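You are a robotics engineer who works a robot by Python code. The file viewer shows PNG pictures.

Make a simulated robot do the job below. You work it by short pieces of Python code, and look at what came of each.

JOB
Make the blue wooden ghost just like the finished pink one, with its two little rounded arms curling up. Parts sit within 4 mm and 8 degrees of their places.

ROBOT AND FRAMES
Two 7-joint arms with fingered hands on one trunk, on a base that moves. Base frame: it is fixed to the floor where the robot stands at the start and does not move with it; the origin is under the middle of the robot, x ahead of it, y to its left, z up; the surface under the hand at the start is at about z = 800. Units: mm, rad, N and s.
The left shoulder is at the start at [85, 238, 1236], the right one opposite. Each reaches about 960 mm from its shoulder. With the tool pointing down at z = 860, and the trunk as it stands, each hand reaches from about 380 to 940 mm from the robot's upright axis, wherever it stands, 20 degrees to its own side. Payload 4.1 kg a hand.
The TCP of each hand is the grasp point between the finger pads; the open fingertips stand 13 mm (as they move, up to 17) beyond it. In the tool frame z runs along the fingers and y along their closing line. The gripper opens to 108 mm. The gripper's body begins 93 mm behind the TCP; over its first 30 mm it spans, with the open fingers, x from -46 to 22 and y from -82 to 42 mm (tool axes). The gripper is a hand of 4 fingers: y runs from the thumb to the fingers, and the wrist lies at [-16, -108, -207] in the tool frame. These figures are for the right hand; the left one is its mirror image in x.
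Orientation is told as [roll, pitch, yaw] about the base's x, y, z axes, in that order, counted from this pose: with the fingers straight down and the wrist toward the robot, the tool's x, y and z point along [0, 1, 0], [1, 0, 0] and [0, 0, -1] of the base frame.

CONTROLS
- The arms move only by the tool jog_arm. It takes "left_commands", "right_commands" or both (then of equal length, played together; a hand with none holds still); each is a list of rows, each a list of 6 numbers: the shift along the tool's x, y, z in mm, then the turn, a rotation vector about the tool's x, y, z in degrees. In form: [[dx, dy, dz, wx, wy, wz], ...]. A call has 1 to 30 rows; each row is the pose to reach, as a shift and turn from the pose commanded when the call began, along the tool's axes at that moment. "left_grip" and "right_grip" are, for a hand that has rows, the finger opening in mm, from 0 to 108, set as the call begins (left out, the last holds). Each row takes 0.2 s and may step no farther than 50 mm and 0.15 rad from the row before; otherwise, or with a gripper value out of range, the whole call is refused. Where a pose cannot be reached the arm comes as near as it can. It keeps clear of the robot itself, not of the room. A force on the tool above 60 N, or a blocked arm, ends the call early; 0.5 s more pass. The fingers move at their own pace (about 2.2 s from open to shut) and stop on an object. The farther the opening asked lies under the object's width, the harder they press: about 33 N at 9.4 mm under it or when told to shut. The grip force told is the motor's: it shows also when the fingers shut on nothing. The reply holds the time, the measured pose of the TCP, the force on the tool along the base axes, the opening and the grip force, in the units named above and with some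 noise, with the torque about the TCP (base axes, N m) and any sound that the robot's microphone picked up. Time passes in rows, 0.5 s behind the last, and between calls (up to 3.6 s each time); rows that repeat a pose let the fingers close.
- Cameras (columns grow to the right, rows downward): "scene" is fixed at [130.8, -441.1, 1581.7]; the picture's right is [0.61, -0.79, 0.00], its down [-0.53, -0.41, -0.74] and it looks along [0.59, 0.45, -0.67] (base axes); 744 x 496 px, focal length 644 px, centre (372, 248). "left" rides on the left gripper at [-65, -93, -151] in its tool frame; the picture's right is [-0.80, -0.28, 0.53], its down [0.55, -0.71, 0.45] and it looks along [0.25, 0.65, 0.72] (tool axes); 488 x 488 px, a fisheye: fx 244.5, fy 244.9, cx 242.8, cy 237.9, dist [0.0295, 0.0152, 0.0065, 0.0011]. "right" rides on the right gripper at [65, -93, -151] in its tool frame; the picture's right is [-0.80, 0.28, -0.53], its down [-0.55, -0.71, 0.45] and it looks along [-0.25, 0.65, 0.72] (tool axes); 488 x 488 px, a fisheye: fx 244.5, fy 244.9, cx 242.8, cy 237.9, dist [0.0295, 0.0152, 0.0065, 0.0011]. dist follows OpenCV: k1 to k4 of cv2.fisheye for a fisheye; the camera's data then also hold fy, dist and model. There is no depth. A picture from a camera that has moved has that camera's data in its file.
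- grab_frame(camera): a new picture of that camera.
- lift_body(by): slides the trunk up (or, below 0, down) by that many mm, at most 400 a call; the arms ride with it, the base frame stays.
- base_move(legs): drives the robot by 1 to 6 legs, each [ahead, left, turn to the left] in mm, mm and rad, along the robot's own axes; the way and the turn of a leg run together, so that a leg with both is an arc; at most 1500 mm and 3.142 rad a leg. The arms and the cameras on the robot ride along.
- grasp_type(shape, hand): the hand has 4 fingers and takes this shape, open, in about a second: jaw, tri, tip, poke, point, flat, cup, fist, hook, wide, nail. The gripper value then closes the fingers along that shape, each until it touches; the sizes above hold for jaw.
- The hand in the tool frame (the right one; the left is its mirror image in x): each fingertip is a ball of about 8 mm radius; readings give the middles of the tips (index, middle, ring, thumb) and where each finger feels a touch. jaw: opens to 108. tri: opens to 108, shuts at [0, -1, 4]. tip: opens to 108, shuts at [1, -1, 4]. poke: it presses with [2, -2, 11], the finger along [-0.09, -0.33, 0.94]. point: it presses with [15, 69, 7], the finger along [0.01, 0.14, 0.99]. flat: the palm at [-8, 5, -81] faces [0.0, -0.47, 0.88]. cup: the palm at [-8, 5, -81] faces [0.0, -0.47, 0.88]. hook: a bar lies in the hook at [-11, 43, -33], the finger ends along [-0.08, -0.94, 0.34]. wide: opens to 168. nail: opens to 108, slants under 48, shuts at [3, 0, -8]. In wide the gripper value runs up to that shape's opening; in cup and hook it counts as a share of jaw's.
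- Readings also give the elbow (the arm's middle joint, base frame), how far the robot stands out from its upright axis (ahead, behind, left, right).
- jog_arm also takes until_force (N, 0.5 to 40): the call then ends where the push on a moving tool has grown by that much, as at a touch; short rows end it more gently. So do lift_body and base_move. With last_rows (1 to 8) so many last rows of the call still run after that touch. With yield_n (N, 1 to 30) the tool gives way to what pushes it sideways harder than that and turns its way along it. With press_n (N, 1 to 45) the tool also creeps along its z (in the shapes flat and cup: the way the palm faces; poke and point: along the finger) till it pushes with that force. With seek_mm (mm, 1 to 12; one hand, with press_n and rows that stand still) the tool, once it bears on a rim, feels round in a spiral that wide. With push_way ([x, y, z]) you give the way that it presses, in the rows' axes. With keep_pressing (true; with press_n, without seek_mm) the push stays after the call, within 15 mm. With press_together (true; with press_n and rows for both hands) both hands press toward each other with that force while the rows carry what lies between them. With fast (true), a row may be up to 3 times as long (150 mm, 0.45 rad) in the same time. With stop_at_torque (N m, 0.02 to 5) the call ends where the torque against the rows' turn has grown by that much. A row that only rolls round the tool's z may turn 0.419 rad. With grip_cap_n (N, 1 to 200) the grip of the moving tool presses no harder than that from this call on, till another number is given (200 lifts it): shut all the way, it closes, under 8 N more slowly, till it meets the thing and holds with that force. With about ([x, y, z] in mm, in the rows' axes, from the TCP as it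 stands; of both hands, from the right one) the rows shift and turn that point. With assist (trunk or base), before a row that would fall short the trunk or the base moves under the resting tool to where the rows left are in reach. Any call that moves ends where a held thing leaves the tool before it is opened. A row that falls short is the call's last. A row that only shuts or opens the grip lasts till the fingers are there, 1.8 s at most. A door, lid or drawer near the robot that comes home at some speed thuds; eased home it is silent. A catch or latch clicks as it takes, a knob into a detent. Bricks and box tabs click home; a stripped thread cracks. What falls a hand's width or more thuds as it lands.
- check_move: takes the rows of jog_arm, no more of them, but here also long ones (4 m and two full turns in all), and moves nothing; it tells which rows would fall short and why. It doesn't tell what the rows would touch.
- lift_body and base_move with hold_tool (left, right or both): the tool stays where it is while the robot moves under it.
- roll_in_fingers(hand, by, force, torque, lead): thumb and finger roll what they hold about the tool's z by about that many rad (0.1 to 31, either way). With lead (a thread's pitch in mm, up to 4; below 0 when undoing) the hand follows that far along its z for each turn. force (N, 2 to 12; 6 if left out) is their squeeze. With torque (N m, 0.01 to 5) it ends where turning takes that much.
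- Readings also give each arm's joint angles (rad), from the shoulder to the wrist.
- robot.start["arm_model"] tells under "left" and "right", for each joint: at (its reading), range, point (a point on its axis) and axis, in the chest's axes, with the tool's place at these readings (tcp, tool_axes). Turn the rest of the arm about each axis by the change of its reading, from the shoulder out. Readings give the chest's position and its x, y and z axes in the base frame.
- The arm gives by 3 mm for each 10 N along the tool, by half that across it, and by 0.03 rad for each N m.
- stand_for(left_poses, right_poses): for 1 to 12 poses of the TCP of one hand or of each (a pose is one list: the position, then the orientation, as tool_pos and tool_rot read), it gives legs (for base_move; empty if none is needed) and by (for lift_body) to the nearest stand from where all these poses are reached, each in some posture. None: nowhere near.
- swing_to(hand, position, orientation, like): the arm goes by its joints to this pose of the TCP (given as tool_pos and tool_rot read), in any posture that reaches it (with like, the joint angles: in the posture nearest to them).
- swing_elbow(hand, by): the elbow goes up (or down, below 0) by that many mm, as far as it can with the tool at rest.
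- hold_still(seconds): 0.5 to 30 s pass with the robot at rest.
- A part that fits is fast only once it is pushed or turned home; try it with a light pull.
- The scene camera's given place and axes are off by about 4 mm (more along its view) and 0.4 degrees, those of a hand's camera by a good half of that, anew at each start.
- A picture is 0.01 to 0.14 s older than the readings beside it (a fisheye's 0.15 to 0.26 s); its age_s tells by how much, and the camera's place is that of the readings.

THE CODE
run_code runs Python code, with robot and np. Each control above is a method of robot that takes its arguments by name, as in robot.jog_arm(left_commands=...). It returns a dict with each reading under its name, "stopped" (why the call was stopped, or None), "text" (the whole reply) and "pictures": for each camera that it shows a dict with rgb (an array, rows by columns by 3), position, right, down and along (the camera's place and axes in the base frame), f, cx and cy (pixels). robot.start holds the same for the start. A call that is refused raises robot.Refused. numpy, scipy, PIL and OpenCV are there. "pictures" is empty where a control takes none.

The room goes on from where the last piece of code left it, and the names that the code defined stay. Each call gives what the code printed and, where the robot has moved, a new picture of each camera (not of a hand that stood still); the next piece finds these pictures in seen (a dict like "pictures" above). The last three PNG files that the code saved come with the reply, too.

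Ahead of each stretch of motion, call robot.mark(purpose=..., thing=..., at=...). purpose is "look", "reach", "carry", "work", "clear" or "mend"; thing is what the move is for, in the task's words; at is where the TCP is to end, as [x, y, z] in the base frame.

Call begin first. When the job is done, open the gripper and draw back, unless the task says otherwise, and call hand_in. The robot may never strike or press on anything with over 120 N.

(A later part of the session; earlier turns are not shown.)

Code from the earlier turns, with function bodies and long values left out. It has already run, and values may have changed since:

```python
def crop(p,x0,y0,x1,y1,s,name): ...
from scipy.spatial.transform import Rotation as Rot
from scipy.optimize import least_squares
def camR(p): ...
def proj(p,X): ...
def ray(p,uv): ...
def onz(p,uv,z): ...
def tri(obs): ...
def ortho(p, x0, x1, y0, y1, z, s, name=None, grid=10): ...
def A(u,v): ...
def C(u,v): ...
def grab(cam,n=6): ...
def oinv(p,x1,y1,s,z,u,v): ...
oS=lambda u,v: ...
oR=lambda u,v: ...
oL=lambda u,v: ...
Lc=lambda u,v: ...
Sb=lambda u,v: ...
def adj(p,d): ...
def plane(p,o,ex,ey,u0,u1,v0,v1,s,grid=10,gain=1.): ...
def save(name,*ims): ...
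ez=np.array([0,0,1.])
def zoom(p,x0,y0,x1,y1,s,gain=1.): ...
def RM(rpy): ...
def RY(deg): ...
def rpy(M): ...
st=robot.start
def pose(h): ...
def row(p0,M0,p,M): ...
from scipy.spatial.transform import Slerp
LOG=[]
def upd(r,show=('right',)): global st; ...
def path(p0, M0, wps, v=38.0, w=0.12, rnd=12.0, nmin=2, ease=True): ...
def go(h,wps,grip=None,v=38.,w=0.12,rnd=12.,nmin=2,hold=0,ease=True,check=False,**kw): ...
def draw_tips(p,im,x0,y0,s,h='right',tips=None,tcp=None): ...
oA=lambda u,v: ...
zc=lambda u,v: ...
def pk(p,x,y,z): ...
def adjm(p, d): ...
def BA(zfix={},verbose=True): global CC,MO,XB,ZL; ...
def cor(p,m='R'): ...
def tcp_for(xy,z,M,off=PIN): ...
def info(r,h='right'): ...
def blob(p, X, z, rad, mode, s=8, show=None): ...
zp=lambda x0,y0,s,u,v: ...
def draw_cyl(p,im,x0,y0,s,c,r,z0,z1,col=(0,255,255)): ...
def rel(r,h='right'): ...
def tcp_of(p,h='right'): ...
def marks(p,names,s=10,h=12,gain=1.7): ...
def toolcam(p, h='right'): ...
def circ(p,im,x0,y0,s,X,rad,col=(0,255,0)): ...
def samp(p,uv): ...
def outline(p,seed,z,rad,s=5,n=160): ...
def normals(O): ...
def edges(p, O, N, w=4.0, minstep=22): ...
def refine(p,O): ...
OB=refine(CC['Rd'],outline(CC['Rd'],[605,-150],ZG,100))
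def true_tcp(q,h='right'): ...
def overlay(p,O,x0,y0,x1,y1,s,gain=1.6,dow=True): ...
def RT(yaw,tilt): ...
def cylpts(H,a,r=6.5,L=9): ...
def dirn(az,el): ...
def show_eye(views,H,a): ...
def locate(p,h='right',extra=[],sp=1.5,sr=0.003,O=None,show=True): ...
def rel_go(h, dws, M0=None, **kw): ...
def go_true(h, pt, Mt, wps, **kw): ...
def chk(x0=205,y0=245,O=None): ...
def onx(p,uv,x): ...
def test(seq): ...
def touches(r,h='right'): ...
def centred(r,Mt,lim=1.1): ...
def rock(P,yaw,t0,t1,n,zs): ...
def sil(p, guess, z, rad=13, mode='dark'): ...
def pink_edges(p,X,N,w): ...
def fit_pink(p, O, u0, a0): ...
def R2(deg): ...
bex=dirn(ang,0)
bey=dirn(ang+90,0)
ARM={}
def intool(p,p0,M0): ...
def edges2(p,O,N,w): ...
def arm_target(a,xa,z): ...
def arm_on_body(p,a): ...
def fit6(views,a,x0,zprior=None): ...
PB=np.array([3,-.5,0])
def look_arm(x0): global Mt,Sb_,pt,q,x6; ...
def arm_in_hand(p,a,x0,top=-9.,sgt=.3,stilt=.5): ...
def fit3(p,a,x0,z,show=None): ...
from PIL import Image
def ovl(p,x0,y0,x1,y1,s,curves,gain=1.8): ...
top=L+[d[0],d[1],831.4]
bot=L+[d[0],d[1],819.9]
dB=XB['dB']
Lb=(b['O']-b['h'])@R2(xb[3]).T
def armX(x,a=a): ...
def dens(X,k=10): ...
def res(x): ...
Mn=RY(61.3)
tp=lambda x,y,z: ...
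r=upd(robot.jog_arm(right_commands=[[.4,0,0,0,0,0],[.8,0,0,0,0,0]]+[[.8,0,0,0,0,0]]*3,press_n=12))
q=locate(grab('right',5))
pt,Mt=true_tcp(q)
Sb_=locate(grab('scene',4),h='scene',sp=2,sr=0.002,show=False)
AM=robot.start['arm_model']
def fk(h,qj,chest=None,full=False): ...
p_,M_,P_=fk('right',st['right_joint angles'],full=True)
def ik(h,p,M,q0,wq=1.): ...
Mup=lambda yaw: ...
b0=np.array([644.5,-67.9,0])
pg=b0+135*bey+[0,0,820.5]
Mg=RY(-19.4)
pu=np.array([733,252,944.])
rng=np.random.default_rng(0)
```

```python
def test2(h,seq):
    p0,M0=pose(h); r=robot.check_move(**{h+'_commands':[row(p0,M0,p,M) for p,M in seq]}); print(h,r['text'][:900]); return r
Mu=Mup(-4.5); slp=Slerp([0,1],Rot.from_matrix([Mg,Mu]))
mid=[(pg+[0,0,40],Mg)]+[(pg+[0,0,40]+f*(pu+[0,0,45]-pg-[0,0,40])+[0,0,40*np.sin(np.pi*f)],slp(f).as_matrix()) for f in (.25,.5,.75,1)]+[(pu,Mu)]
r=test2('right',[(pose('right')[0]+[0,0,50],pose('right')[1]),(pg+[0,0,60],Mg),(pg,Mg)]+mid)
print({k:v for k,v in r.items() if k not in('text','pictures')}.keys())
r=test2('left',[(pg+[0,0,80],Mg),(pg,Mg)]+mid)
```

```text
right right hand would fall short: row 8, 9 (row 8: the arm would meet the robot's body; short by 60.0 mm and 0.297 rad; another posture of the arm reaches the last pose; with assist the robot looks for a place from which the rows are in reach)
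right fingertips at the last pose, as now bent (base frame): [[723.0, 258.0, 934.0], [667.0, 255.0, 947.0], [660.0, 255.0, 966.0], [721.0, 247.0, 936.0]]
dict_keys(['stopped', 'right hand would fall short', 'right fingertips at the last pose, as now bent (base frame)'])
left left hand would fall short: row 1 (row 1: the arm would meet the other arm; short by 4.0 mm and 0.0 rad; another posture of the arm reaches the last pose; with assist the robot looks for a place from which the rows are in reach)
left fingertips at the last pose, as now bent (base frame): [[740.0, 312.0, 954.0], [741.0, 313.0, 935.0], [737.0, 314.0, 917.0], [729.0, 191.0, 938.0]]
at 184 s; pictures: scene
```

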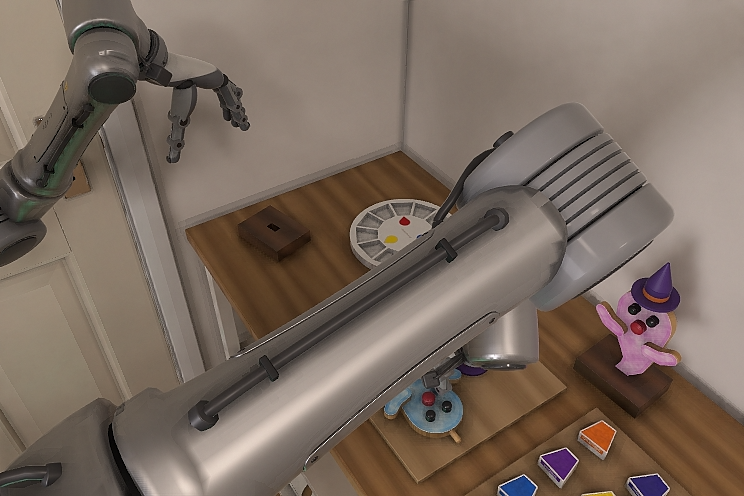

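```python
def resamp(p0,M0,wps,n,rnd=20.,v=38.,w=.12):
    # like path, but with exactly n rows
    return path(p0,M0,wps,1e4,1e4*w/v,rnd,n,True)
def go2(wl,wr,n,gl=None,gr=None,check=False,lagl=0,lagr=0,rnd=20.,endl=0,endr=0,**kw):
    A={}
    for h,w,g,lag,end in (('left',wl,gl,lagl,endl),('right',wr,gr,lagr,endr)):
        p0,M0=pose(h); rows=[[0.]*6]*lag+[row(p0,M0,p,M) for p,M in resamp(p0,M0,w,n-lag-end,rnd)]; rows+=[rows[-1]]*end; A[h+'_commands']=rows
        R_=np.array([[0]*6]+rows); print(h,'max step',np.linalg.norm(np.diff(R_[:,:3],axis=0),axis=1).max().round(1),max((Rot.from_rotvec(np.radians(R_[i,3:])).inv()*Rot.from_rotvec(np.radians(R_[i+1,3:]))).magnitude() for i in range(n)).round(3))
        if g is not None and not check: A[h+'_grip']=g
    if check: print(robot.check_move(**A)['text']); return
    return upd(robot.jog_arm(**A,**kw),('left','right'))
UV=lambda X:np.stack([(np.asarray(X)-b0)@bex,(np.asarray(X)-b0)@bey],-1)
ob=UV(OB); print(np.array([o for o in ob if o[1]>105]).round(1).tolist())
hd=ob[ob[:,1]>122]; s=least_squares(lambda x:np.hypot(hd[:,0]-x[0],hd[:,1]-x[1])-x[2],[0,132,39]); print(s.x,np.abs(s.fun).max())
aL=UV(top); aR=UV(Lb+dB*[1,1,0]); print(aL[aL[:,1]>103].round(0).tolist()); print(aR[aR[:,1]>103].round(0).tolist())
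pr,Mr=pose('right'); Wr=(np.array([600,-440,985.]),RY(15))
go2([(pg+[0,0,70],Mg)],[(pr+[0,0,55],Mr),Wr],17,check=True,lagl=2)
```

```text
[[38.2, 106.4], [38.4, 109.1], [38.7, 111.7], [39.0, 114.4], [39.3, 117.1], [39.5, 119.7], [39.7, 122.4], [40.0, 125.1], [40.2, 127.7], [40.4, 130.4], [40.5, 133.0], [40.3, 135.6], [40.0, 138.3], [39.6, 140.9], [38.9, 143.4], [38.2, 146.0], [37.2, 148.4], [36.1, 150.8], [34.8, 153.2], [33.3, 155.4], [31.7, 157.5], [30.0, 159.6], [28.1, 161.5], [26.2, 163.3], [24.1, 165.0], [21.9, 166.5], [19.6, 167.9], [17.2, 169.0], [14.7, 169.9], [12.2, 170.7], [9.6, 171.1], [7.0, 171.8], [4.4, 171.9], [1.7, 172.1], [-0.9, 172.2], [-3.6, 172.1], [-6.2, 171.7], [-8.8, 171.3], [-11.3, 170.7], [-13.9, 169.8], [-16.3, 168.8], [-18.8, 167.7], [-21.1, 166.3], [-23.2, 164.8], [-25.3, 163.1], [-27.2, 161.3], [-29.1, 159.4], [-30.8, 157.4], [-32.4, 155.3], [-33.9, 153.1], [-35.2, 150.8], [-36.4, 148.4], [-37.4, 146.0], [-38.2, 143.4], [-38.7, 140.8], [-39.2, 138.2], [-39.4, 135.6], [-39.6, 132.9], [-39.5, 130.3], [-39.2, 127.6], [-39.0, 125.0], [-38.6, 122.3], [-38.2, 119.7], [-37.9, 117.0], [-37.4, 114.4], [-37.0, 111.8], [-36.6, 109.1], [-36.2, 106.5]]
[  0.47 132.29  40.13] 0.35930588592787416
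[[-61.0, 108.0], [-61.0, 107.0], [-60.0, 105.0], [-59.0, 104.0], [-17.0, 104.0], [-18.0, 105.0], [-20.0, 105.0], [-22.0, 106.0], [-24.0, 106.0], [-26.0, 106.0], [-27.0, 107.0], [-29.0, 107.0], [-31.0, 108.0], [-33.0, 108.0], [-35.0, 109.0], [-36.0, 110.0], [-38.0, 111.0], [-39.0, 112.0], [-41.0, 113.0], [-42.0, 114.0], [-44.0, 115.0], [-45.0, 116.0], [-47.0, 117.0], [-49.0, 118.0], [-50.0, 118.0], [-52.0, 119.0], [-54.0, 119.0], [-56.0, 118.0], [-57.0, 118.0], [-59.0, 116.0], [-60.0, 115.0], [-61.0, 114.0], [-61.0, 112.0], [-61.0, 110.0]]
[[65.0, 104.0], [66.0, 106.0], [66.0, 108.0], [66.0, 109.0], [66.0, 111.0], [65.0, 113.0], [64.0, 114.0], [63.0, 116.0], [61.0, 116.0], [60.0, 117.0], [58.0, 117.0], [56.0, 117.0], [54.0, 117.0], [53.0, 116.0], [51.0, 115.0], [49.0, 114.0], [48.0, 113.0], [46.0, 112.0], [45.0, 111.0], [43.0, 110.0], [42.0, 109.0], [40.0, 108.0], [38.0, 108.0], [36.0, 108.0], [34.0, 107.0], [32.0, 107.0], [31.0, 106.0], [29.0, 106.0], [27.0, 106.0], [25.0, 106.0], [23.0, 105.0], [22.0, 105.0], [20.0, 104.0]]
Traceback (most recent call last):
  File "code109", line 17, in <module>
    go2([(pg+[0,0,70],Mg)],[(pr+[0,0,55],Mr),Wr],17,check=True,lagl=2)
    ~~~^^^^^^^^^^^^^^^^^^^^^^^^^^^^^^^^^^^^^^^^^^^^^^^^^^^^^^^^^^^^^^^
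  File "code109", line 8, in go2
    R_=np.array([[0]*6]+rows); print(h,'max step',np.linalg.norm(np.diff(R_[:,:3],axis=0),axis=1).max().round(1),max((Rot.from_rotvec(np.radians(R_[i,3:])).inv()*Rot.from_rotvec(np.radians(R_[i+1,3:]))).magnitude() for i in range(n)).round(3))
                                                                                                                 ^^^^^^^^^^^^^^^^^^^^^^^^^^^^^^^^^^^^^^^^^^^^^^^^^^^^^^^^^^^^^^^^^^^^^^^^^^^^^^^^^^^^^^^^^^^^^^^^^^^^^^^^^^^^^^^^^^^^^^^^^^^^^^
AttributeError: 'float' object has no attribute 'round'
at 184 s; pictures: none, as the robot has not moved
```

```python
def go2(wl,wr,n,gl=None,gr=None,check=False,lagl=0,lagr=0,rnd=20.,endl=0,endr=0,**kw):
    A={}
    for h,w,g,lag,end in (('left',wl,gl,lagl,endl),('right',wr,gr,lagr,endr)):
        p0,M0=pose(h); rows=[[0.]*6]*lag+[row(p0,M0,p,M) for p,M in resamp(p0,M0,w,n-lag-end,rnd)]; rows+=[rows[-1]]*end; A[h+'_commands']=rows
        R_=np.array([[0]*6]+rows); Rr=Rot.from_rotvec(np.radians(R_[:,3:]))
        print(h,'max step',np.linalg.norm(np.diff(R_[:,:3],axis=0),axis=1).max().round(1),(Rr[:-1].inv()*Rr[1:]).magnitude().max().round(3))
        if g is not None and not check: A[h+'_grip']=g
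    if check: print(robot.check_move(**A)['text']); return
    return upd(robot.jog_arm(**A,**kw),('left','right'))
Mg=RY(-19.4-3); pg=b0+135.5*bey+0.5*bex+[0,0,821]
pr,Mr=pose('right'); Wr=(np.array([600,-440,985.]),RY(15))
go2([(pg+[0,0,65],Mg)],[(pr+[0,0,55],Mr),Wr],18,check=True,lagl=3,endr=2)
```

```text
left max step 36.5 0.03
right max step 24.7 0.067
right hand would fall short: row 10, 11, 12, 13, 14, 15, 16, 17, 18 (row 10: joint 3, 5 at its end (1 is at the shoulder); short by 9.0 mm and 0.017 rad; another posture of the arm reaches the last pose; with assist the robot looks for a place from which the rows are in reach)
left fingertips at the last pose, as now bent (base frame): [[650.0, -227.0, 883.0], [658.0, -210.0, 883.0], [665.0, -193.0, 887.0], [544.0, -166.0, 885.0]]
right fingertips at the last pose, as now bent (base frame): [[602.0, -434.0, 989.0], [599.0, -448.0, 1044.0], [603.0, -467.0, 1051.0], [592.0, -439.0, 990.0]]
at 184 s; pictures: scene
```

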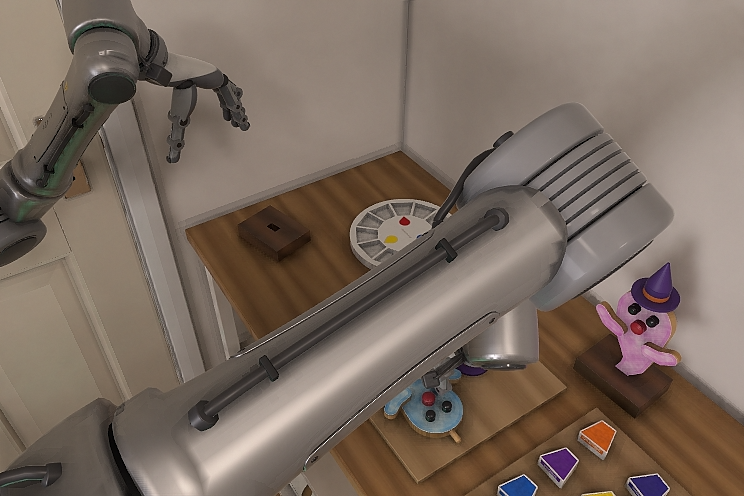

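```python
def t1(h,seq):
    p0,M0=pose(h); r=robot.check_move(**{h+'_commands':[row(p0,M0,p,M) for p,M in seq]}); return r['text'].split('\n')[0][:230]
hat=np.array([708.6,-186.3,826.])
for W,y in (((600,-440,985),-15),((620,-430,940),0),((620,-430,940),-15),((600,-420,920),10),((620,-440,900),0)):
    seq=[(pr+[0,0,50],RY(55)),(np.array(W,float),RY(y))]
    print(W,y,t1('right',seq))
    for y1,y2 in ((0,20),(20,40),(30,60)):
        print('    ',y1,y2,t1('right',seq+[(hat+[0,0,80],RY(y1)),(hat,RY(y1)),(hat+[0,0,80],RY(y1)),(np.array([735,100,1040.]),RY(y2))]))
```

```text
(600, -440, 985) -15 every row is in reach
     0 20 every row is in reach
     20 40 every row is in reach
     30 60 right hand would fall short: row 6 (row 6: joint 7 at its end (1 is at the shoulder); short by 246.0 mm and 0.401 rad; another posture of the arm reaches the last pose; with assist the robot looks for a place from which the rows a
(620, -430, 940) 0 right hand would fall short: row 2 (row 2: joint 3 at its end (1 is at the shoulder); short by 100.0 mm and 0.367 rad; another posture of the arm reaches the last pose; with assist the robot looks for a place from which the rows a
     0 20 right hand would fall short: row 2 (row 2: joint 3 at its end (1 is at the shoulder); short by 100.0 mm and 0.367 rad; another posture of the arm reaches the last pose; with assist the robot looks for a place from which the rows a
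     20 40 right hand would fall short: row 2 (row 2: joint 3 at its end (1 is at the shoulder); short by 100.0 mm and 0.367 rad; another posture of the arm reaches the last pose; with assist the robot looks for a place from which the rows a
     30 60 right hand would fall short: row 2, 6 (row 2: joint 3 at its end (1 is at the shoulder); short by 100.0 mm and 0.367 rad; another posture of the arm reaches the last pose; with assist the robot looks for a place from which the row
(620, -430, 940) -15 every row is in reach
     0 20 every row is in reach
     20 40 every row is in reach
     30 60 right hand would fall short: row 6 (row 6: joint 7 at its end (1 is at the shoulder); short by 246.0 mm and 0.401 rad; another posture of the arm reaches the last pose; with assist the robot looks for a place from which the rows a
(600, -420, 920) 10 right hand would fall short: row 2 (row 2: joint 3 at its end (1 is at the shoulder); short by 62.0 mm and 0.192 rad; another posture of the arm reaches the last pose; with assist the robot looks for a place from which the rows ar
     0 20 right hand would fall short: row 2 (row 2: joint 3 at its end (1 is at the shoulder); short by 62.0 mm and 0.192 rad; another posture of the arm reaches the last pose; with assist the robot looks for a place from which the rows ar
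     20 40 right hand would fall short: row 2, 3 (row 2: joint 3 at its end (1 is at the shoulder); short by 62.0 mm and 0.192 rad; another posture of the arm reaches the last pose; with assist the robot looks for a place from which the rows
     30 60 right hand would fall short: row 2, 3 (row 2: joint 3 at its end (1 is at the shoulder); short by 62.0 mm and 0.192 rad; another posture of the arm reaches the last pose; with assist the robot looks for a place from which the rows
(620, -440, 900) 0 every row is in reach
     0 20 every row is in reach
     20 40 every row is in reach
     30 60 every row is in reach
at 184 s; pictures: scene
```

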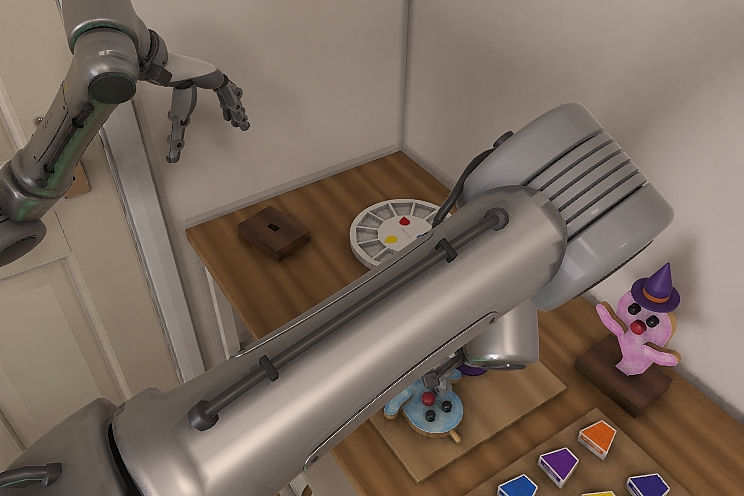

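```python
wr=[(pr+[0,0,50],RY(50)),(np.array([628,-250,905.]),RY(12)),(np.array([620,-440,930.]),RY(-5))]
wl=[(pg+[0,0,65],Mg)]
go2(wl,wr,20,check=True,lagl=5,endr=1,rnd=14)
print(t1('right',wr+[(hat+[0,0,80],RY(10)),(hat,RY(10)),(hat+[0,0,80],RY(10)),(np.array([735,100,1040.]),RY(30))]))
```

```text
left max step 36.5 0.03
right max step 27.0 0.085
every row is in reach
left fingertips at the last pose, as now bent (base frame): [[650.0, -227.0, 883.0], [658.0, -210.0, 883.0], [665.0, -193.0, 887.0], [544.0, -166.0, 885.0]]
right fingertips at the last pose, as now bent (base frame): [[624.0, -435.0, 934.0], [616.0, -447.0, 989.0], [613.0, -466.0, 996.0], [612.0, -436.0, 935.0]]
every row is in reach
at 184 s; pictures: scene
```

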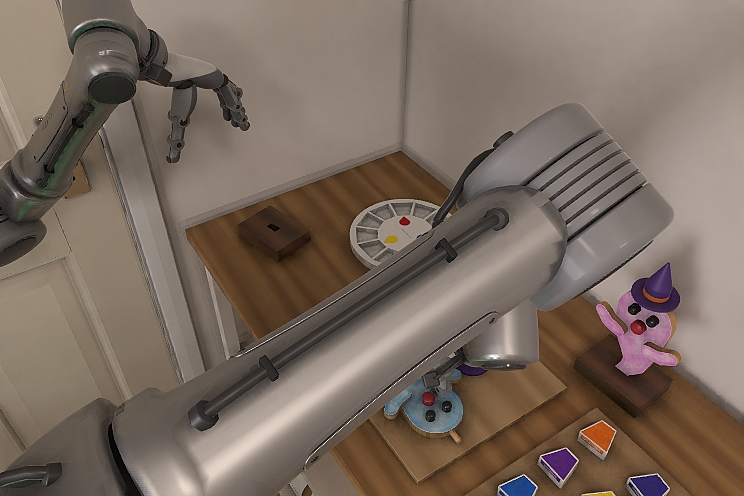

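```python
robot.mark(purpose='reach',thing='blue ghost body',at=list(pg+[0,0,65]))
r=go2(wl,wr,20,lagl=5,endr=1,rnd=14)
r=upd(robot.grasp_type(shape='tri',hand='left'),('left',)); print(r['left_fingertips'],r['left_joint angles'],r['right_joint angles'],r['right_elbow'])
Lq=grab('left',6); ql=locate(Lq,'left'); pt,Mt=true_tcp(ql,'left'); print(pt,np.degrees(rpy(Mt)))
Image.fromarray(Lq['rgb']).resize((976,976),Image.BICUBIC).save('l.png')
```

```text
left max step 36.5 0.03
right max step 27.0 0.085
t 189.4 left pos [596.8, -197.3, 886.1] rpy [  0.06   0.06 -22.52] F [0.2, -0.9, 0.4] M [0.02, 0.01, -0.02] w 107.5 g 0.0 | stopped: None
t 189.4 right pos [618.9, -437.3, 923.8] rpy [ 0.11  0.23 -4.7 ] F [0.0, 0.0, -0.8] M [0.01, 0.0, -0.02] w 0.0 g 8.5 | stopped: None
t 190.3 left pos [596.8, -197.5, 886.1] rpy [  0.06   0.06 -22.52] F [-0.2, 0.3, 0.5] M [0.0, 0.0, 0.01] w 105.2 g 0.0 | stopped: None
[[-10.1, 60.7, 3.8], [10.0, 62.2, 4.2], [27.3, -8.3, -54.6], [7.0, -60.5, 1.9]] [0.962, 0.04, -1.119, 1.543, 0.328, -1.452, 1.07] [1.679, 1.419, -2.176, 1.669, -1.93, 0.417, -2.145] [284.3, -550.1, 1355.7]
locate: n 102 rms px 0.19 shift [ 2.2  -1.96  0.05] deg [-0.1  -0.01  0.89]
[ 599.44 -197.5   886.99] [ -0.05   0.   -21.67]
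at 190 s; pictures: scene, right, left, l.png
```

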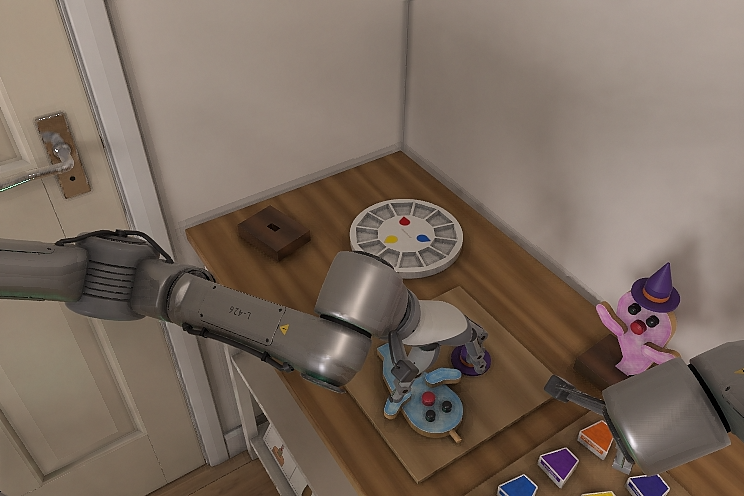

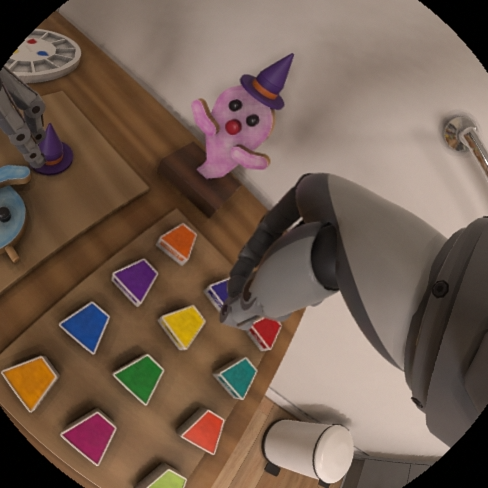

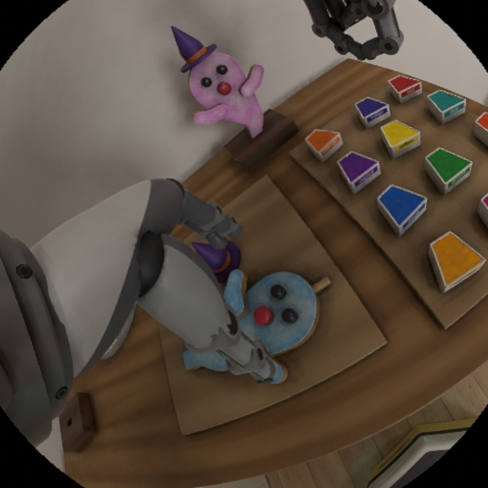

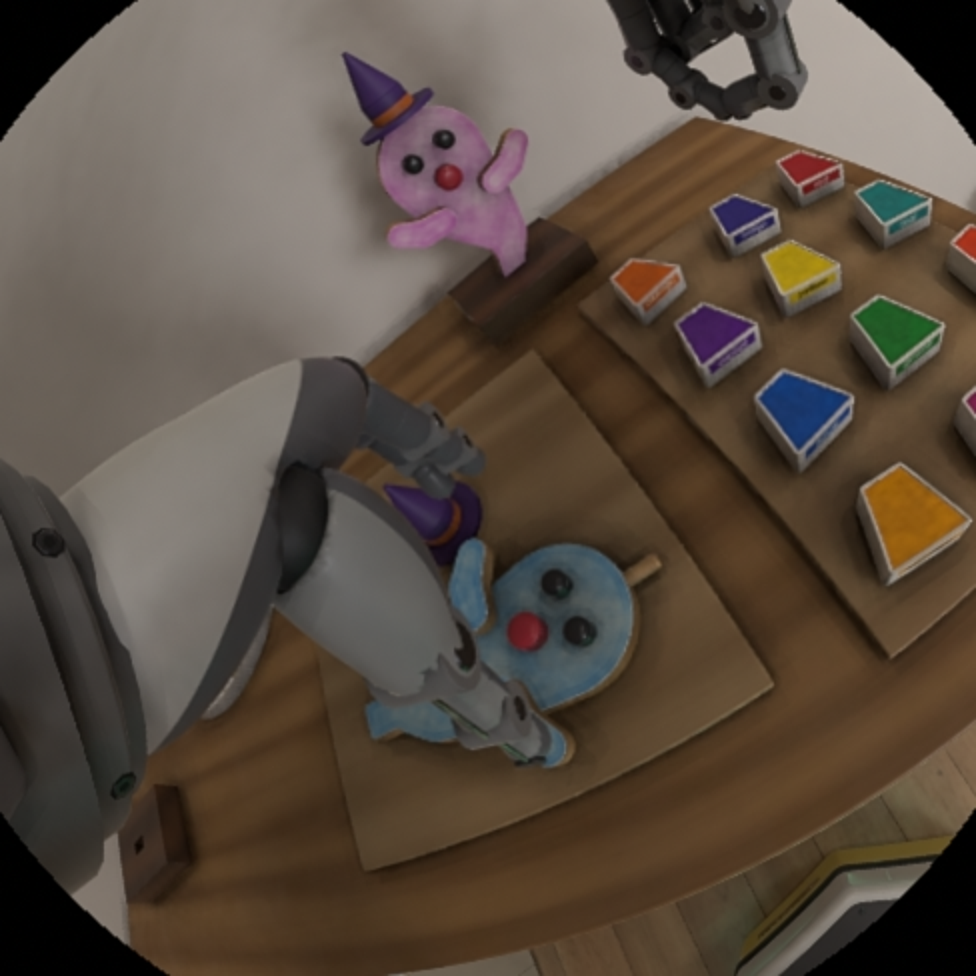

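```python
Sb_=locate(grab('scene',5),h='scene',sp=2,sr=0.002)
xL,XL,_=fit6([ql,Sb_],ARM['L'],[633.1,-165.5,831,-15.3,0,0])
xR,XR,_=fit6([ql,Sb_],ARM['R'],[588.4,-149.7,831,4,0,0]); print(ARM['R']['turn'])
save('a.png',ovl(ql,200,255,340,395,6,[(XL,(0,255,255)),(XR,(0,255,255)),(OB,(255,255,0))],1.6),ovl(Sb_,375,355,475,450,9,[(XL,(0,255,255)),(XR,(0,255,255))],1.4))
for r in LOG:
    if r.get('right_shape')=='tip': print(r['t'],r['right_gripper_width'],r['right_fingertips'][0],r['right_fingertips'][3],r.get('right_touch'))
```

```text
locate: n 109 rms px 0.2 shift [ 0.62 -3.63  5.9 ] deg [-0.23 -0.06  0.56]
hole top [ 634.63 -165.07  829.37] turn -11.5 droop -0.5 roll 1.0 [np.int64(36), np.int64(51)] hole mouth [ 634.8  -164.94  818.07] tip bottom z 817.9
hole top [ 588.55 -148.05  828.61] turn 5.0 droop -3.5 roll -3.5 [np.int64(16), np.int64(31)] hole mouth [ 588.   -147.25  817.35] tip bottom z 816.5
6.7
0.9 103.5 [1.2, 60.1, 3.8] [-6.4, -61.5, 1.7] None
4.2 27.2 [0.4, 20.1, 4.5] [-0.6, -22.5, 2.4] None
5.6 24.5 [-0.1, 19.7, 4.5] [-1.1, -19.9, 3.0] None
7.2 24.9 [-0.1, 19.7, 4.5] [-1.1, -19.9, 3.0] [None, None, None, [2.7, -23.5, 12.9]]
9.1 9.5 [1.0, 12.4, 4.1] [0.5, -12.4, 2.1] [[1.0, 9.8, 7.2], None, None, [0.3, -5.2, 4.6]]
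11.0 0.0 [1.0, 9.0, 4.7] [1.4, -7.4, 4.2] None
34.9 103.7 [-0.8, 58.6, 3.3] [-6.8, -57.1, 3.3] None
37.6 21.7 [1.1, 18.5, 3.3] [-0.8, -18.9, 2.2] None
39.7 23.3 [0.5, 17.7, 3.8] [-0.8, -18.9, 2.2] [None, None, [-37.6, 20.2, -32.2], None]
41.7 21.3 [0.5, 17.7, 3.8] [-0.8, -18.9, 2.2] [None, None, None, [-6.8, -21.0, 12.0]]
43.3 23.3 [0.5, 17.7, 3.8] [-0.8, -18.9, 2.2] [[-6.6, 18.8, 12.4], None, None, None]
43.9 20.6 [0.7, 19.4, 5.9] [-0.8, -18.9, 2.2] [[-6.1, 20.2, 12.5], None, None, [-6.5, -20.6, 12.4]]
45.7 7.4 [1.3, 9.6, 4.5] [0.5, -15.6, 2.7] [[0.8, 4.6, 4.7], None, None, [-2.5, -12.3, 7.6]]
47.0 7.7 [1.6, 9.7, 4.6] [0.3, -15.8, 3.6] [[1.5, 4.0, 5.8], None, None, [-0.1, -8.5, 5.1]]
50.2 0.0 [2.0, 4.4, 4.7] [1.4, -9.9, 2.9] None
54.9 20.3 [-0.4, 17.2, 4.1] [-1.2, -17.9, 3.5] None
57.3 20.3 [-0.4, 17.2, 4.1] [-1.2, -17.9, 3.5] [[2.9, 20.0, 13.8], None, None, None]
59.0 7.9 [0.5, 12.1, 3.4] [-0.6, -13.2, 4.8] [[2.1, 7.1, 2.8], None, None, [1.0, -6.3, 3.6]]
61.0 18.3 [0.0, 16.3, 4.3] [0.2, -18.3, 2.9] None
63.0 8.9 [0.8, 10.6, 4.3] [0.5, -14.3, 3.4] [[1.2, 6.0, 5.8], None, None, [1.2, -8.3, 2.8]]
66.9 9.0 [0.8, 10.6, 4.3] [0.5, -14.3, 3.4] [[1.6, 5.9, 3.5], None, None, [0.9, -8.7, 2.9]]
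68.8 7.5 [0.8, 10.6, 4.3] [0.5, -14.3, 3.4] [[0.8, 5.7, 5.1], None, None, [-2.6, -9.6, 7.1]]
70.5 18.5 [0.6, 17.2, 5.3] [-0.9, -20.5, 3.5] [None, None, None, [-6.7, -20.7, 11.8]]
75.0 25.7 [-0.3, 18.7, 3.7] [-0.9, -20.5, 3.5] None
77.1 19.0 [0.4, 18.0, 5.0] [-1.2, -19.1, 4.0] [[6.2, 18.7, 9.2], None, None, [6.6, -19.6, 6.9]]
78.7 5.9 [0.9, 12.3, 4.8] [0.4, -13.2, 4.1] [[1.8, 7.9, 4.9], None, None, [2.1, -7.7, 3.7]]
82.4 6.5 [1.1, 12.3, 5.0] [0.4, -13.2, 4.1] [[1.8, 6.8, 4.3], None, None, [2.1, -5.8, 2.9]]
84.1 6.3 [0.8, 12.4, 4.7] [-0.4, -11.6, 2.7] [[1.3, 8.3, 4.8], None, None, [1.1, -4.2, 3.6]]
85.9 21.8 [-0.1, 18.3, 3.4] [-0.5, -18.9, 2.8] [None, None, None, [-6.5, -20.3, 11.8]]
87.5 22.0 [-0.1, 18.3, 3.4] [-0.1, -20.5, 2.9] None
at 190 s; pictures: a.png
```

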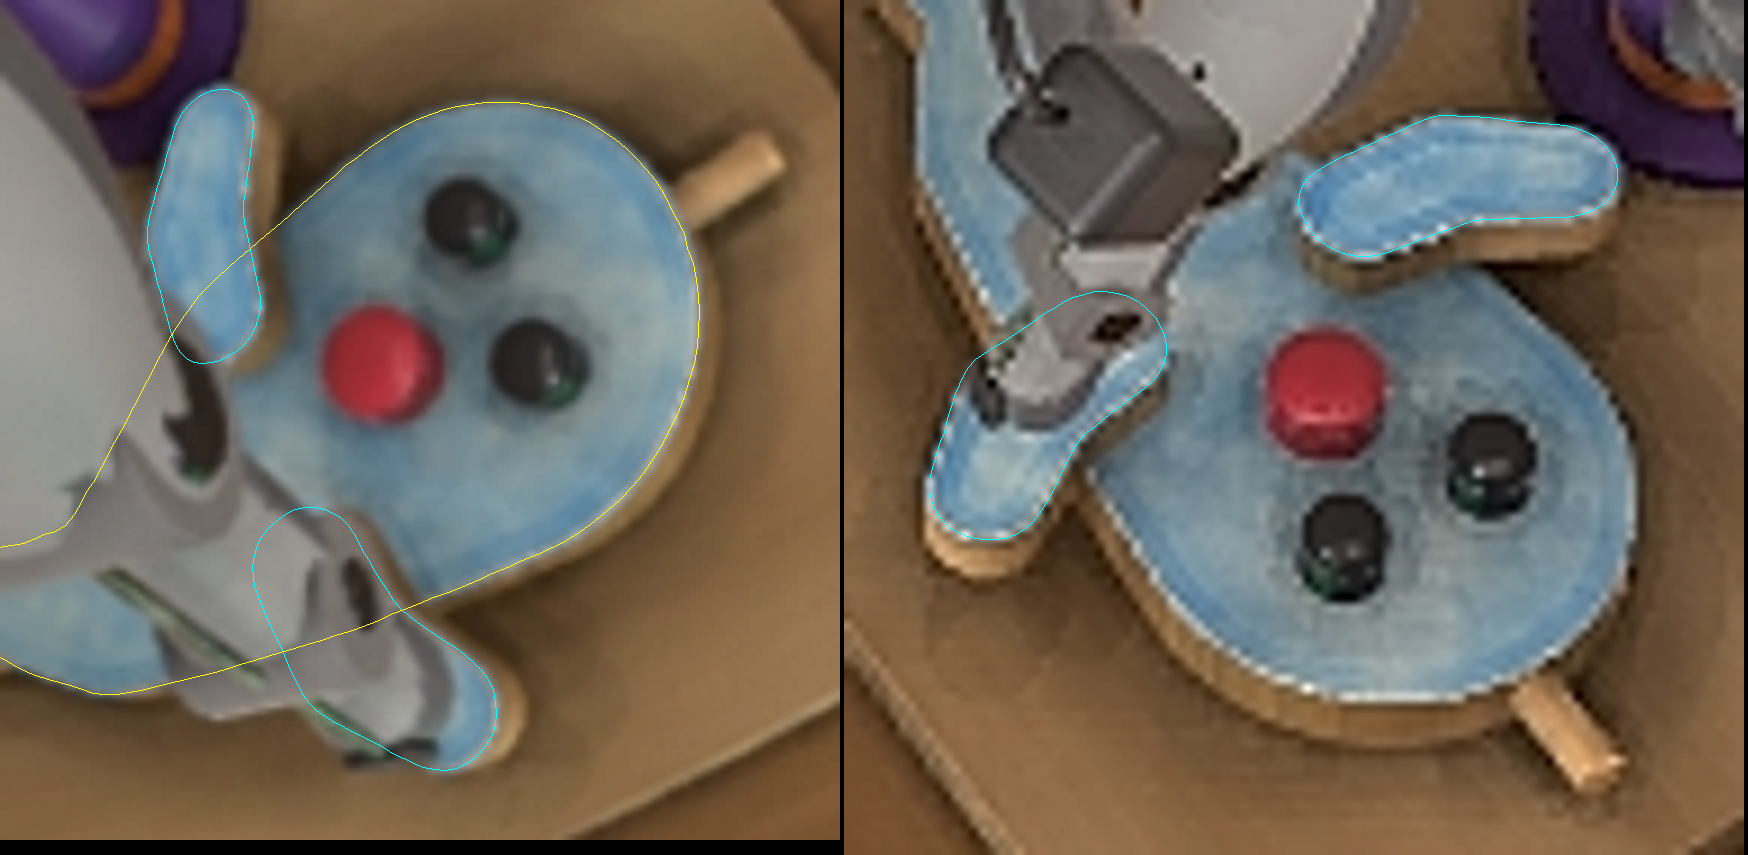

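```python
Mg=RY(-19.43-4); pg=b0+137*bey+0.5*bex+[0,0,820.5]
robot.mark(purpose='reach',thing='blue ghost body',at=list(pg))
r=go_true('left',pt,Mt,[(pg+[0,0,27],Mg)],grip=92,v=14); info(r,'left'); print(r['left_fingertips'])
Lq=grab('left',6); ql=locate(Lq,'left'); pt,Mt=true_tcp(ql,'left'); print(pt,np.degrees(rpy(Mt)),UV(pt))
tips=np.array(r['left_fingertips'])@Mt.T+pt; print(np.c_[UV(tips),tips[:,2]])
Sb_=grab('scene',5); Rq=grab('right',5)
save('a.png',zoom(ql,170,180,350,380,5,1.7),zoom(Sb_,370,340,510,460,8,1.5))
save('b.png',zoom(Rq,0,60,130,280,5,1.7))
```

```text
t 191.8 left pos [595.8, -195.8, 847.1] rpy [  0.23   0.34 -24.06] F [-0.1, -0.7, 0.4] M [0.0, 0.02, -0.01] w 92.6 g 0.0 | stopped: None
 tips [-9.9, 54.0, 4.3] [6.2, -52.9, 2.5] []
  []
[[-9.9, 54.0, 4.3], [10.2, 53.7, 3.6], [27.2, -7.0, -59.9], [6.2, -52.9, 2.5]]
locate: n 112 rms px 0.15 shift [ 1.74 -3.14  1.08] deg [-0.05  0.01  0.93]
[ 597.8  -196.14  847.75] [  0.11   0.28 -23.14] [  1.38 136.47]
[[-51.84 149.83 843.17]
 [-52.84 129.75 843.91]
 [  6.33 109.01 907.73]
 [ 53.78 126.86 845.52]]
at 192 s; pictures: scene, left, b.png
```

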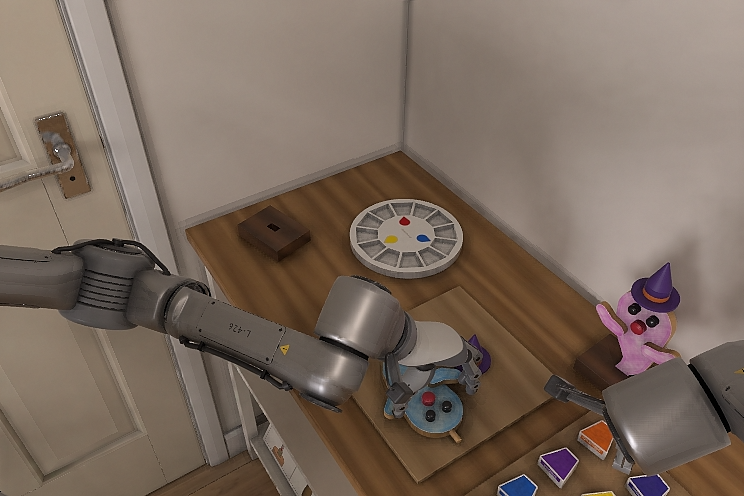

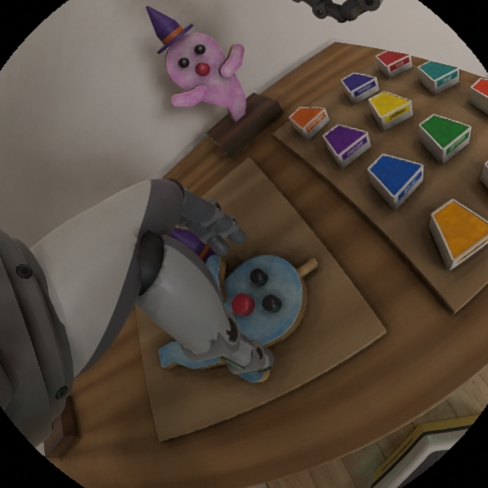

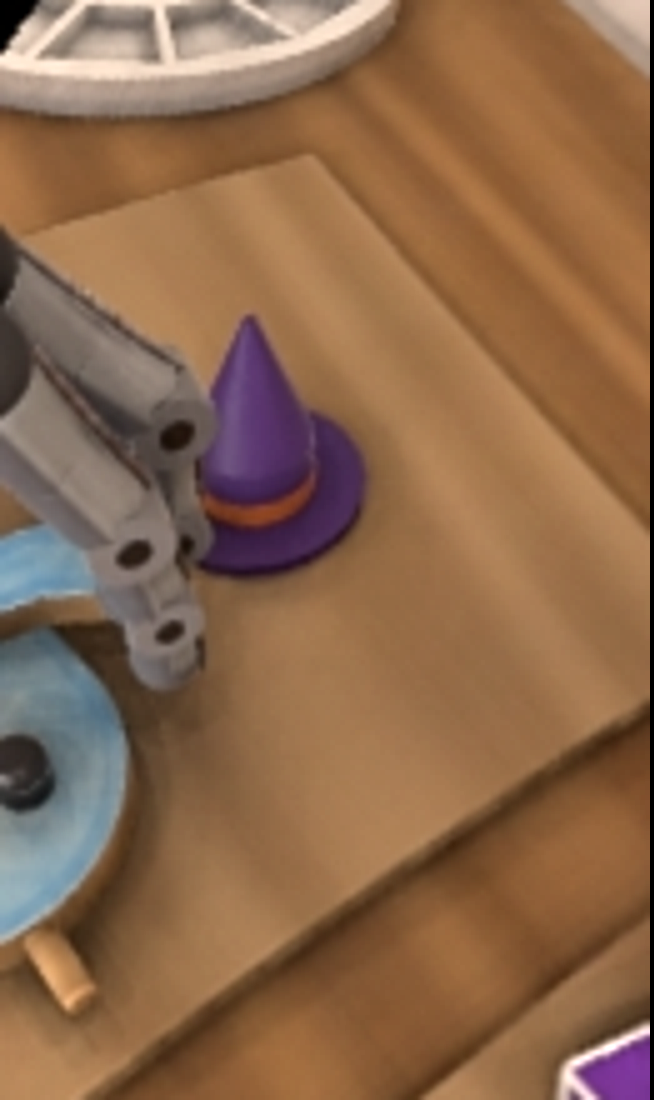

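```python
Mg=RY(-19.43-3.7)@Rot.from_euler('x',-0.5,degrees=True).as_matrix(); pg=b0+138*bey+0.3*bex+[0,0,820.5]
r=go_true('left',pt,Mt,[(pg+[0,0,14],Mg),(pg+[0,0,3.5],Mg)],v=9,rnd=3); 
Lq=grab('left',5); ql=locate(Lq,'left'); pt,Mt=true_tcp(ql,'left'); print(pt,np.degrees(rpy(Mt)),UV(pt))
r=rel_go('left',[[0,0,-1.5*k] for k in range(1,6)],until_force=2.5); info(r,'left'); print(r['left_fingertips'])
Lq=grab('left',6); ql=locate(Lq,'left'); pt,Mt=true_tcp(ql,'left'); print(pt,np.degrees(rpy(Mt)),UV(pt))
tips=np.array(r['left_fingertips'])@Mt.T+pt; print(np.c_[UV(tips),tips[:,2]])
Sb_=grab('scene',5); Rq=grab('right',5)
save('a.png',zoom(ql,170,180,350,380,5,1.7),zoom(Sb_,370,340,510,460,8,1.5))
save('b.png',zoom(Rq,0,100,100,280,6,1.7))
```

```text
t 193.3 left pos [596.7, -196.0, 823.0] rpy [  0.17  -0.74 -24.01] F [0.0, -0.4, 0.3] M [0.03, -0.01, 0.01] w 92.6 g 0.2 | stopped: None
locate: n 101 rms px 0.15 shift [ 3.45 -3.12  0.1 ] deg [-0.05  0.05  0.79]
[ 598.7  -196.8   824.41] [  0.15  -0.57 -23.13] [  0.31 136.8 ]
t 194.8 left pos [597.5, -197.3, 820.2] rpy [  0.29  -0.92 -24.06] F [0.1, 0.1, 0.2] M [-0.01, -0.04, 0.03] w 92.4 g 0.1 | stopped: stopped in row 5 (left hand): the force on the tool changed by as much as was asked; the commanded pose now lies on the row's line, as far along as the tool got
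 tips [-9.9, 54.0, 4.3] [6.0, -54.2, 2.9] ['left_touch: [-, [13.1, 55.7, 13.0], -, -]']
  ["stopped in row 5 (left hand): the force on the tool changed by as much as was asked; the commanded pose now lies on the row's line, as far along as the tool got"]
[[-9.9, 54.0, 4.3], [9.6, 54.9, 4.0], [27.2, -7.0, -59.9], [6.0, -54.2, 2.9]]
locate: n 99 rms px 0.15 shift [ 1.96 -3.13  1.05] deg [-0.08  0.04  0.83]
[ 598.73 -196.87  820.25] [  0.16  -0.74 -23.15] [  0.26 136.85]
[[-53.04 150.22 816.62]
 [-55.2  130.82 816.98]
 [  6.26 109.37 880.13]
 [ 53.91 127.35 816.67]]
at 195 s; pictures: scene, left, b.png
```

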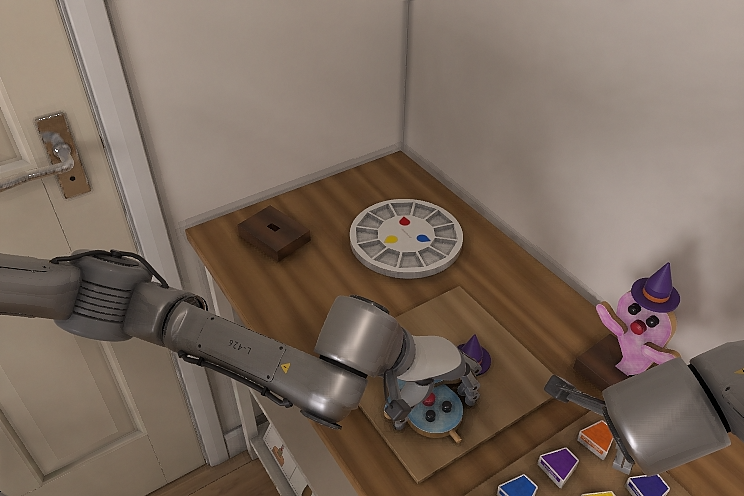

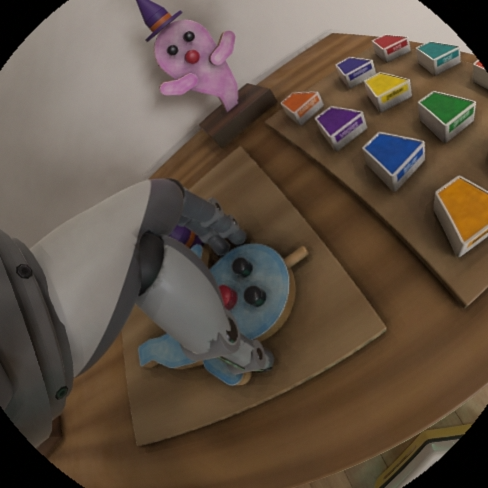

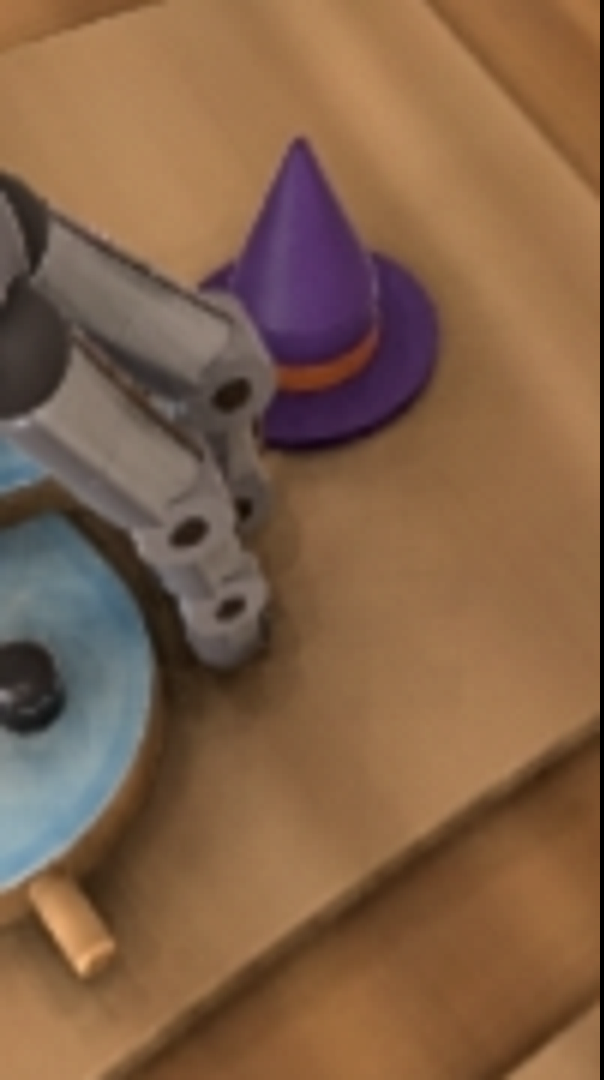

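```python
r=upd(robot.jog_arm(left_commands=[[0]*6]*4,left_grip=55,grip_cap_n=20,press_n=2),('left',)); info(r,'left'); print(r['left_fingertips'])
Lq=grab('left',6); ql=locate(Lq,'left'); pt,Mt=true_tcp(ql,'left'); print(pt,np.degrees(rpy(Mt)),UV(pt))
tips=np.array(r['left_fingertips'])@Mt.T+pt; print(np.c_[UV(tips),tips[:,2]])
Sb_=grab('scene',5); Rq=grab('right',5)
save('a.png',zoom(ql,170,180,350,380,5,1.7),zoom(Sb_,370,340,510,460,8,1.5),zoom(Rq,0,150,70,260,8,1.7))
```

```text
t 196.9 left pos [596.7, -195.7, 821.2] rpy [  0.34  -0.57 -24.01] F [-0.7, 1.1, 0.1] M [0.01, 0.01, 0.03] w 70.8 g 19.9 | stopped: None
 tips [-9.8, 43.0, 4.2] [5.4, -45.5, 3.0] ['left_touch: [[-8.7, 39.1, 4.4], [9.1, 39.2, 4.8], -, [5.5, -39.5, 2.9]]']
  []
[[-9.8, 43.0, 4.2], [9.3, 44.7, 3.5], [27.3, -5.2, -70.6], [5.4, -45.5, 3.0]]
locate: n 93 rms px 0.16 shift [ 2.94 -3.55 -0.08] deg [-0.1   0.07  1.43]
[ 599.01 -197.41  821.06] [  0.09  -0.51 -22.48] [ -0.18 137.27]
[[-42.64 149.34 817.22]
 [-45.35 130.36 817.97]
 [  4.18 109.81 891.65]
 [ 44.94 129.45 817.66]]
at 197 s; pictures: scene, left
```

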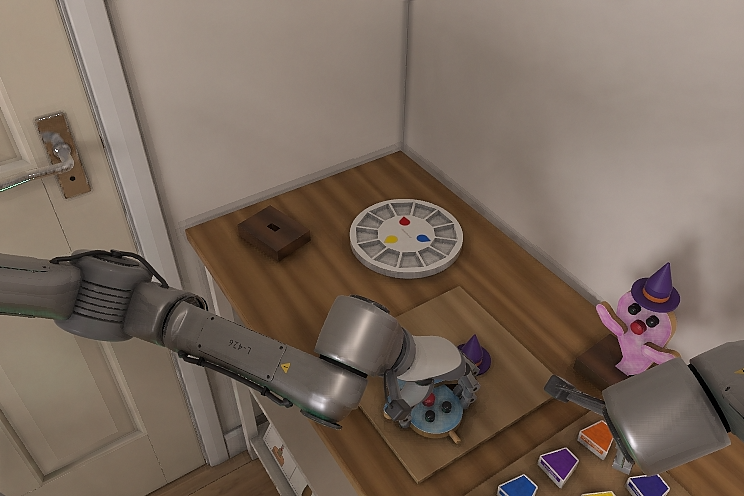

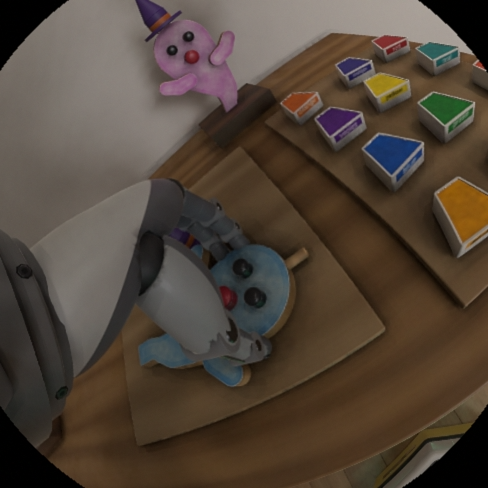

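```python
robot.mark(purpose='carry',thing='blue ghost body',at=[733,252,944])
pt0,Mt0=pt.copy(),Mt.copy()
# body frame (u,v,n; origin at the tail end on the face) in the landmark frame and in the tool frame
Bw=(np.array([b0[0],b0[1],819.7]),np.c_[bex,bey,ez]); OBl=(OB-Bw[0])@Bw[1]
Bt0=(Mt.T@(Bw[0]-pt),Mt.T@Bw[1]); print(Bt0)
def fit_body(views,B0,sp=1.5,sr=2.,show=True,piv=np.array([0,135,-2.])):
    N=np.cross(normals(OB),ez)@Bw[1]; x=np.zeros(6)
    def P(x):
        R=B0[1]@Rot.from_rotvec(np.radians(x[3:])).as_matrix(); return B0[0]+B0[1]@(piv+x[:3])-R@piv,R
    for w in (5,3,2):
        o,R=P(x); E=[edges(p,OBl@R.T+o,N@R.T,w if p.get('model') else w/2) for p in views]
        def res(x):
            o,R=P(x); return np.concatenate([((proj(p,OBl@R.T+o)-e)*n).sum(1)[ok]/.5 for p,(e,n,ok) in zip(views,E)]+[x[:3]/sp,x[3:]/sr])
        s=least_squares(res,x,loss='soft_l1'); x=s.x
    if show: print('body fit: shift',x[:3],'deg',x[3:],'n',[int(e[2].sum()) for e in E],'rms',(np.std(s.fun[:-6])*.5).round(2),'tail',P(x)[0])
    return P(x)
T0=toolcam(Lq,'left'); Bt0=fit_body([T0],Bt0)
r=rel_go('left',[[0,0,z] for z in (2,6,12,20,27,30)]); info(r,'left')
Lq=grab('left',6); T=toolcam(Lq,'left'); Bt=fit_body([T],Bt0)
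save('a.png',ovl(T,120,220,330,400,5,[(OBl@Bt[1].T+Bt[0],(255,255,0))],1.7))
```

```text
(array([137.06,  -7.51,   1.51]), array([[-0.05, -1.  ,  0.  ],
       [-1.  ,  0.05,  0.01],
       [-0.01, -0.  , -1.  ]]))
body fit: shift [ 0.11 -0.04  0.16] deg [ 0.1   0.36 -0.11] n [93] rms 0.14 tail [137.1   -7.38   1.58]
t 198.6 left pos [595.4, -197.8, 849.4] rpy [  0.23  -0.69 -24.01] F [-0.2, -1.2, -1.2] M [-0.06, 0.01, 0.02] w 70.9 g 20.5 | stopped: None
 tips [-8.5, 43.3, 4.1] [5.4, -45.5, 3.0] ['left_touch: [[-7.7, 39.6, 4.7], [8.3, 40.6, 3.7], -, [5.4, -39.4, 2.4]]']
  []
body fit: shift [-0.58  0.04 -0.27] deg [ 1.86 -0.7   0.06] n [90] rms 0.14 tail [137.07  -6.96   6.23]
at 199 s; pictures: scene, left, a.png
```

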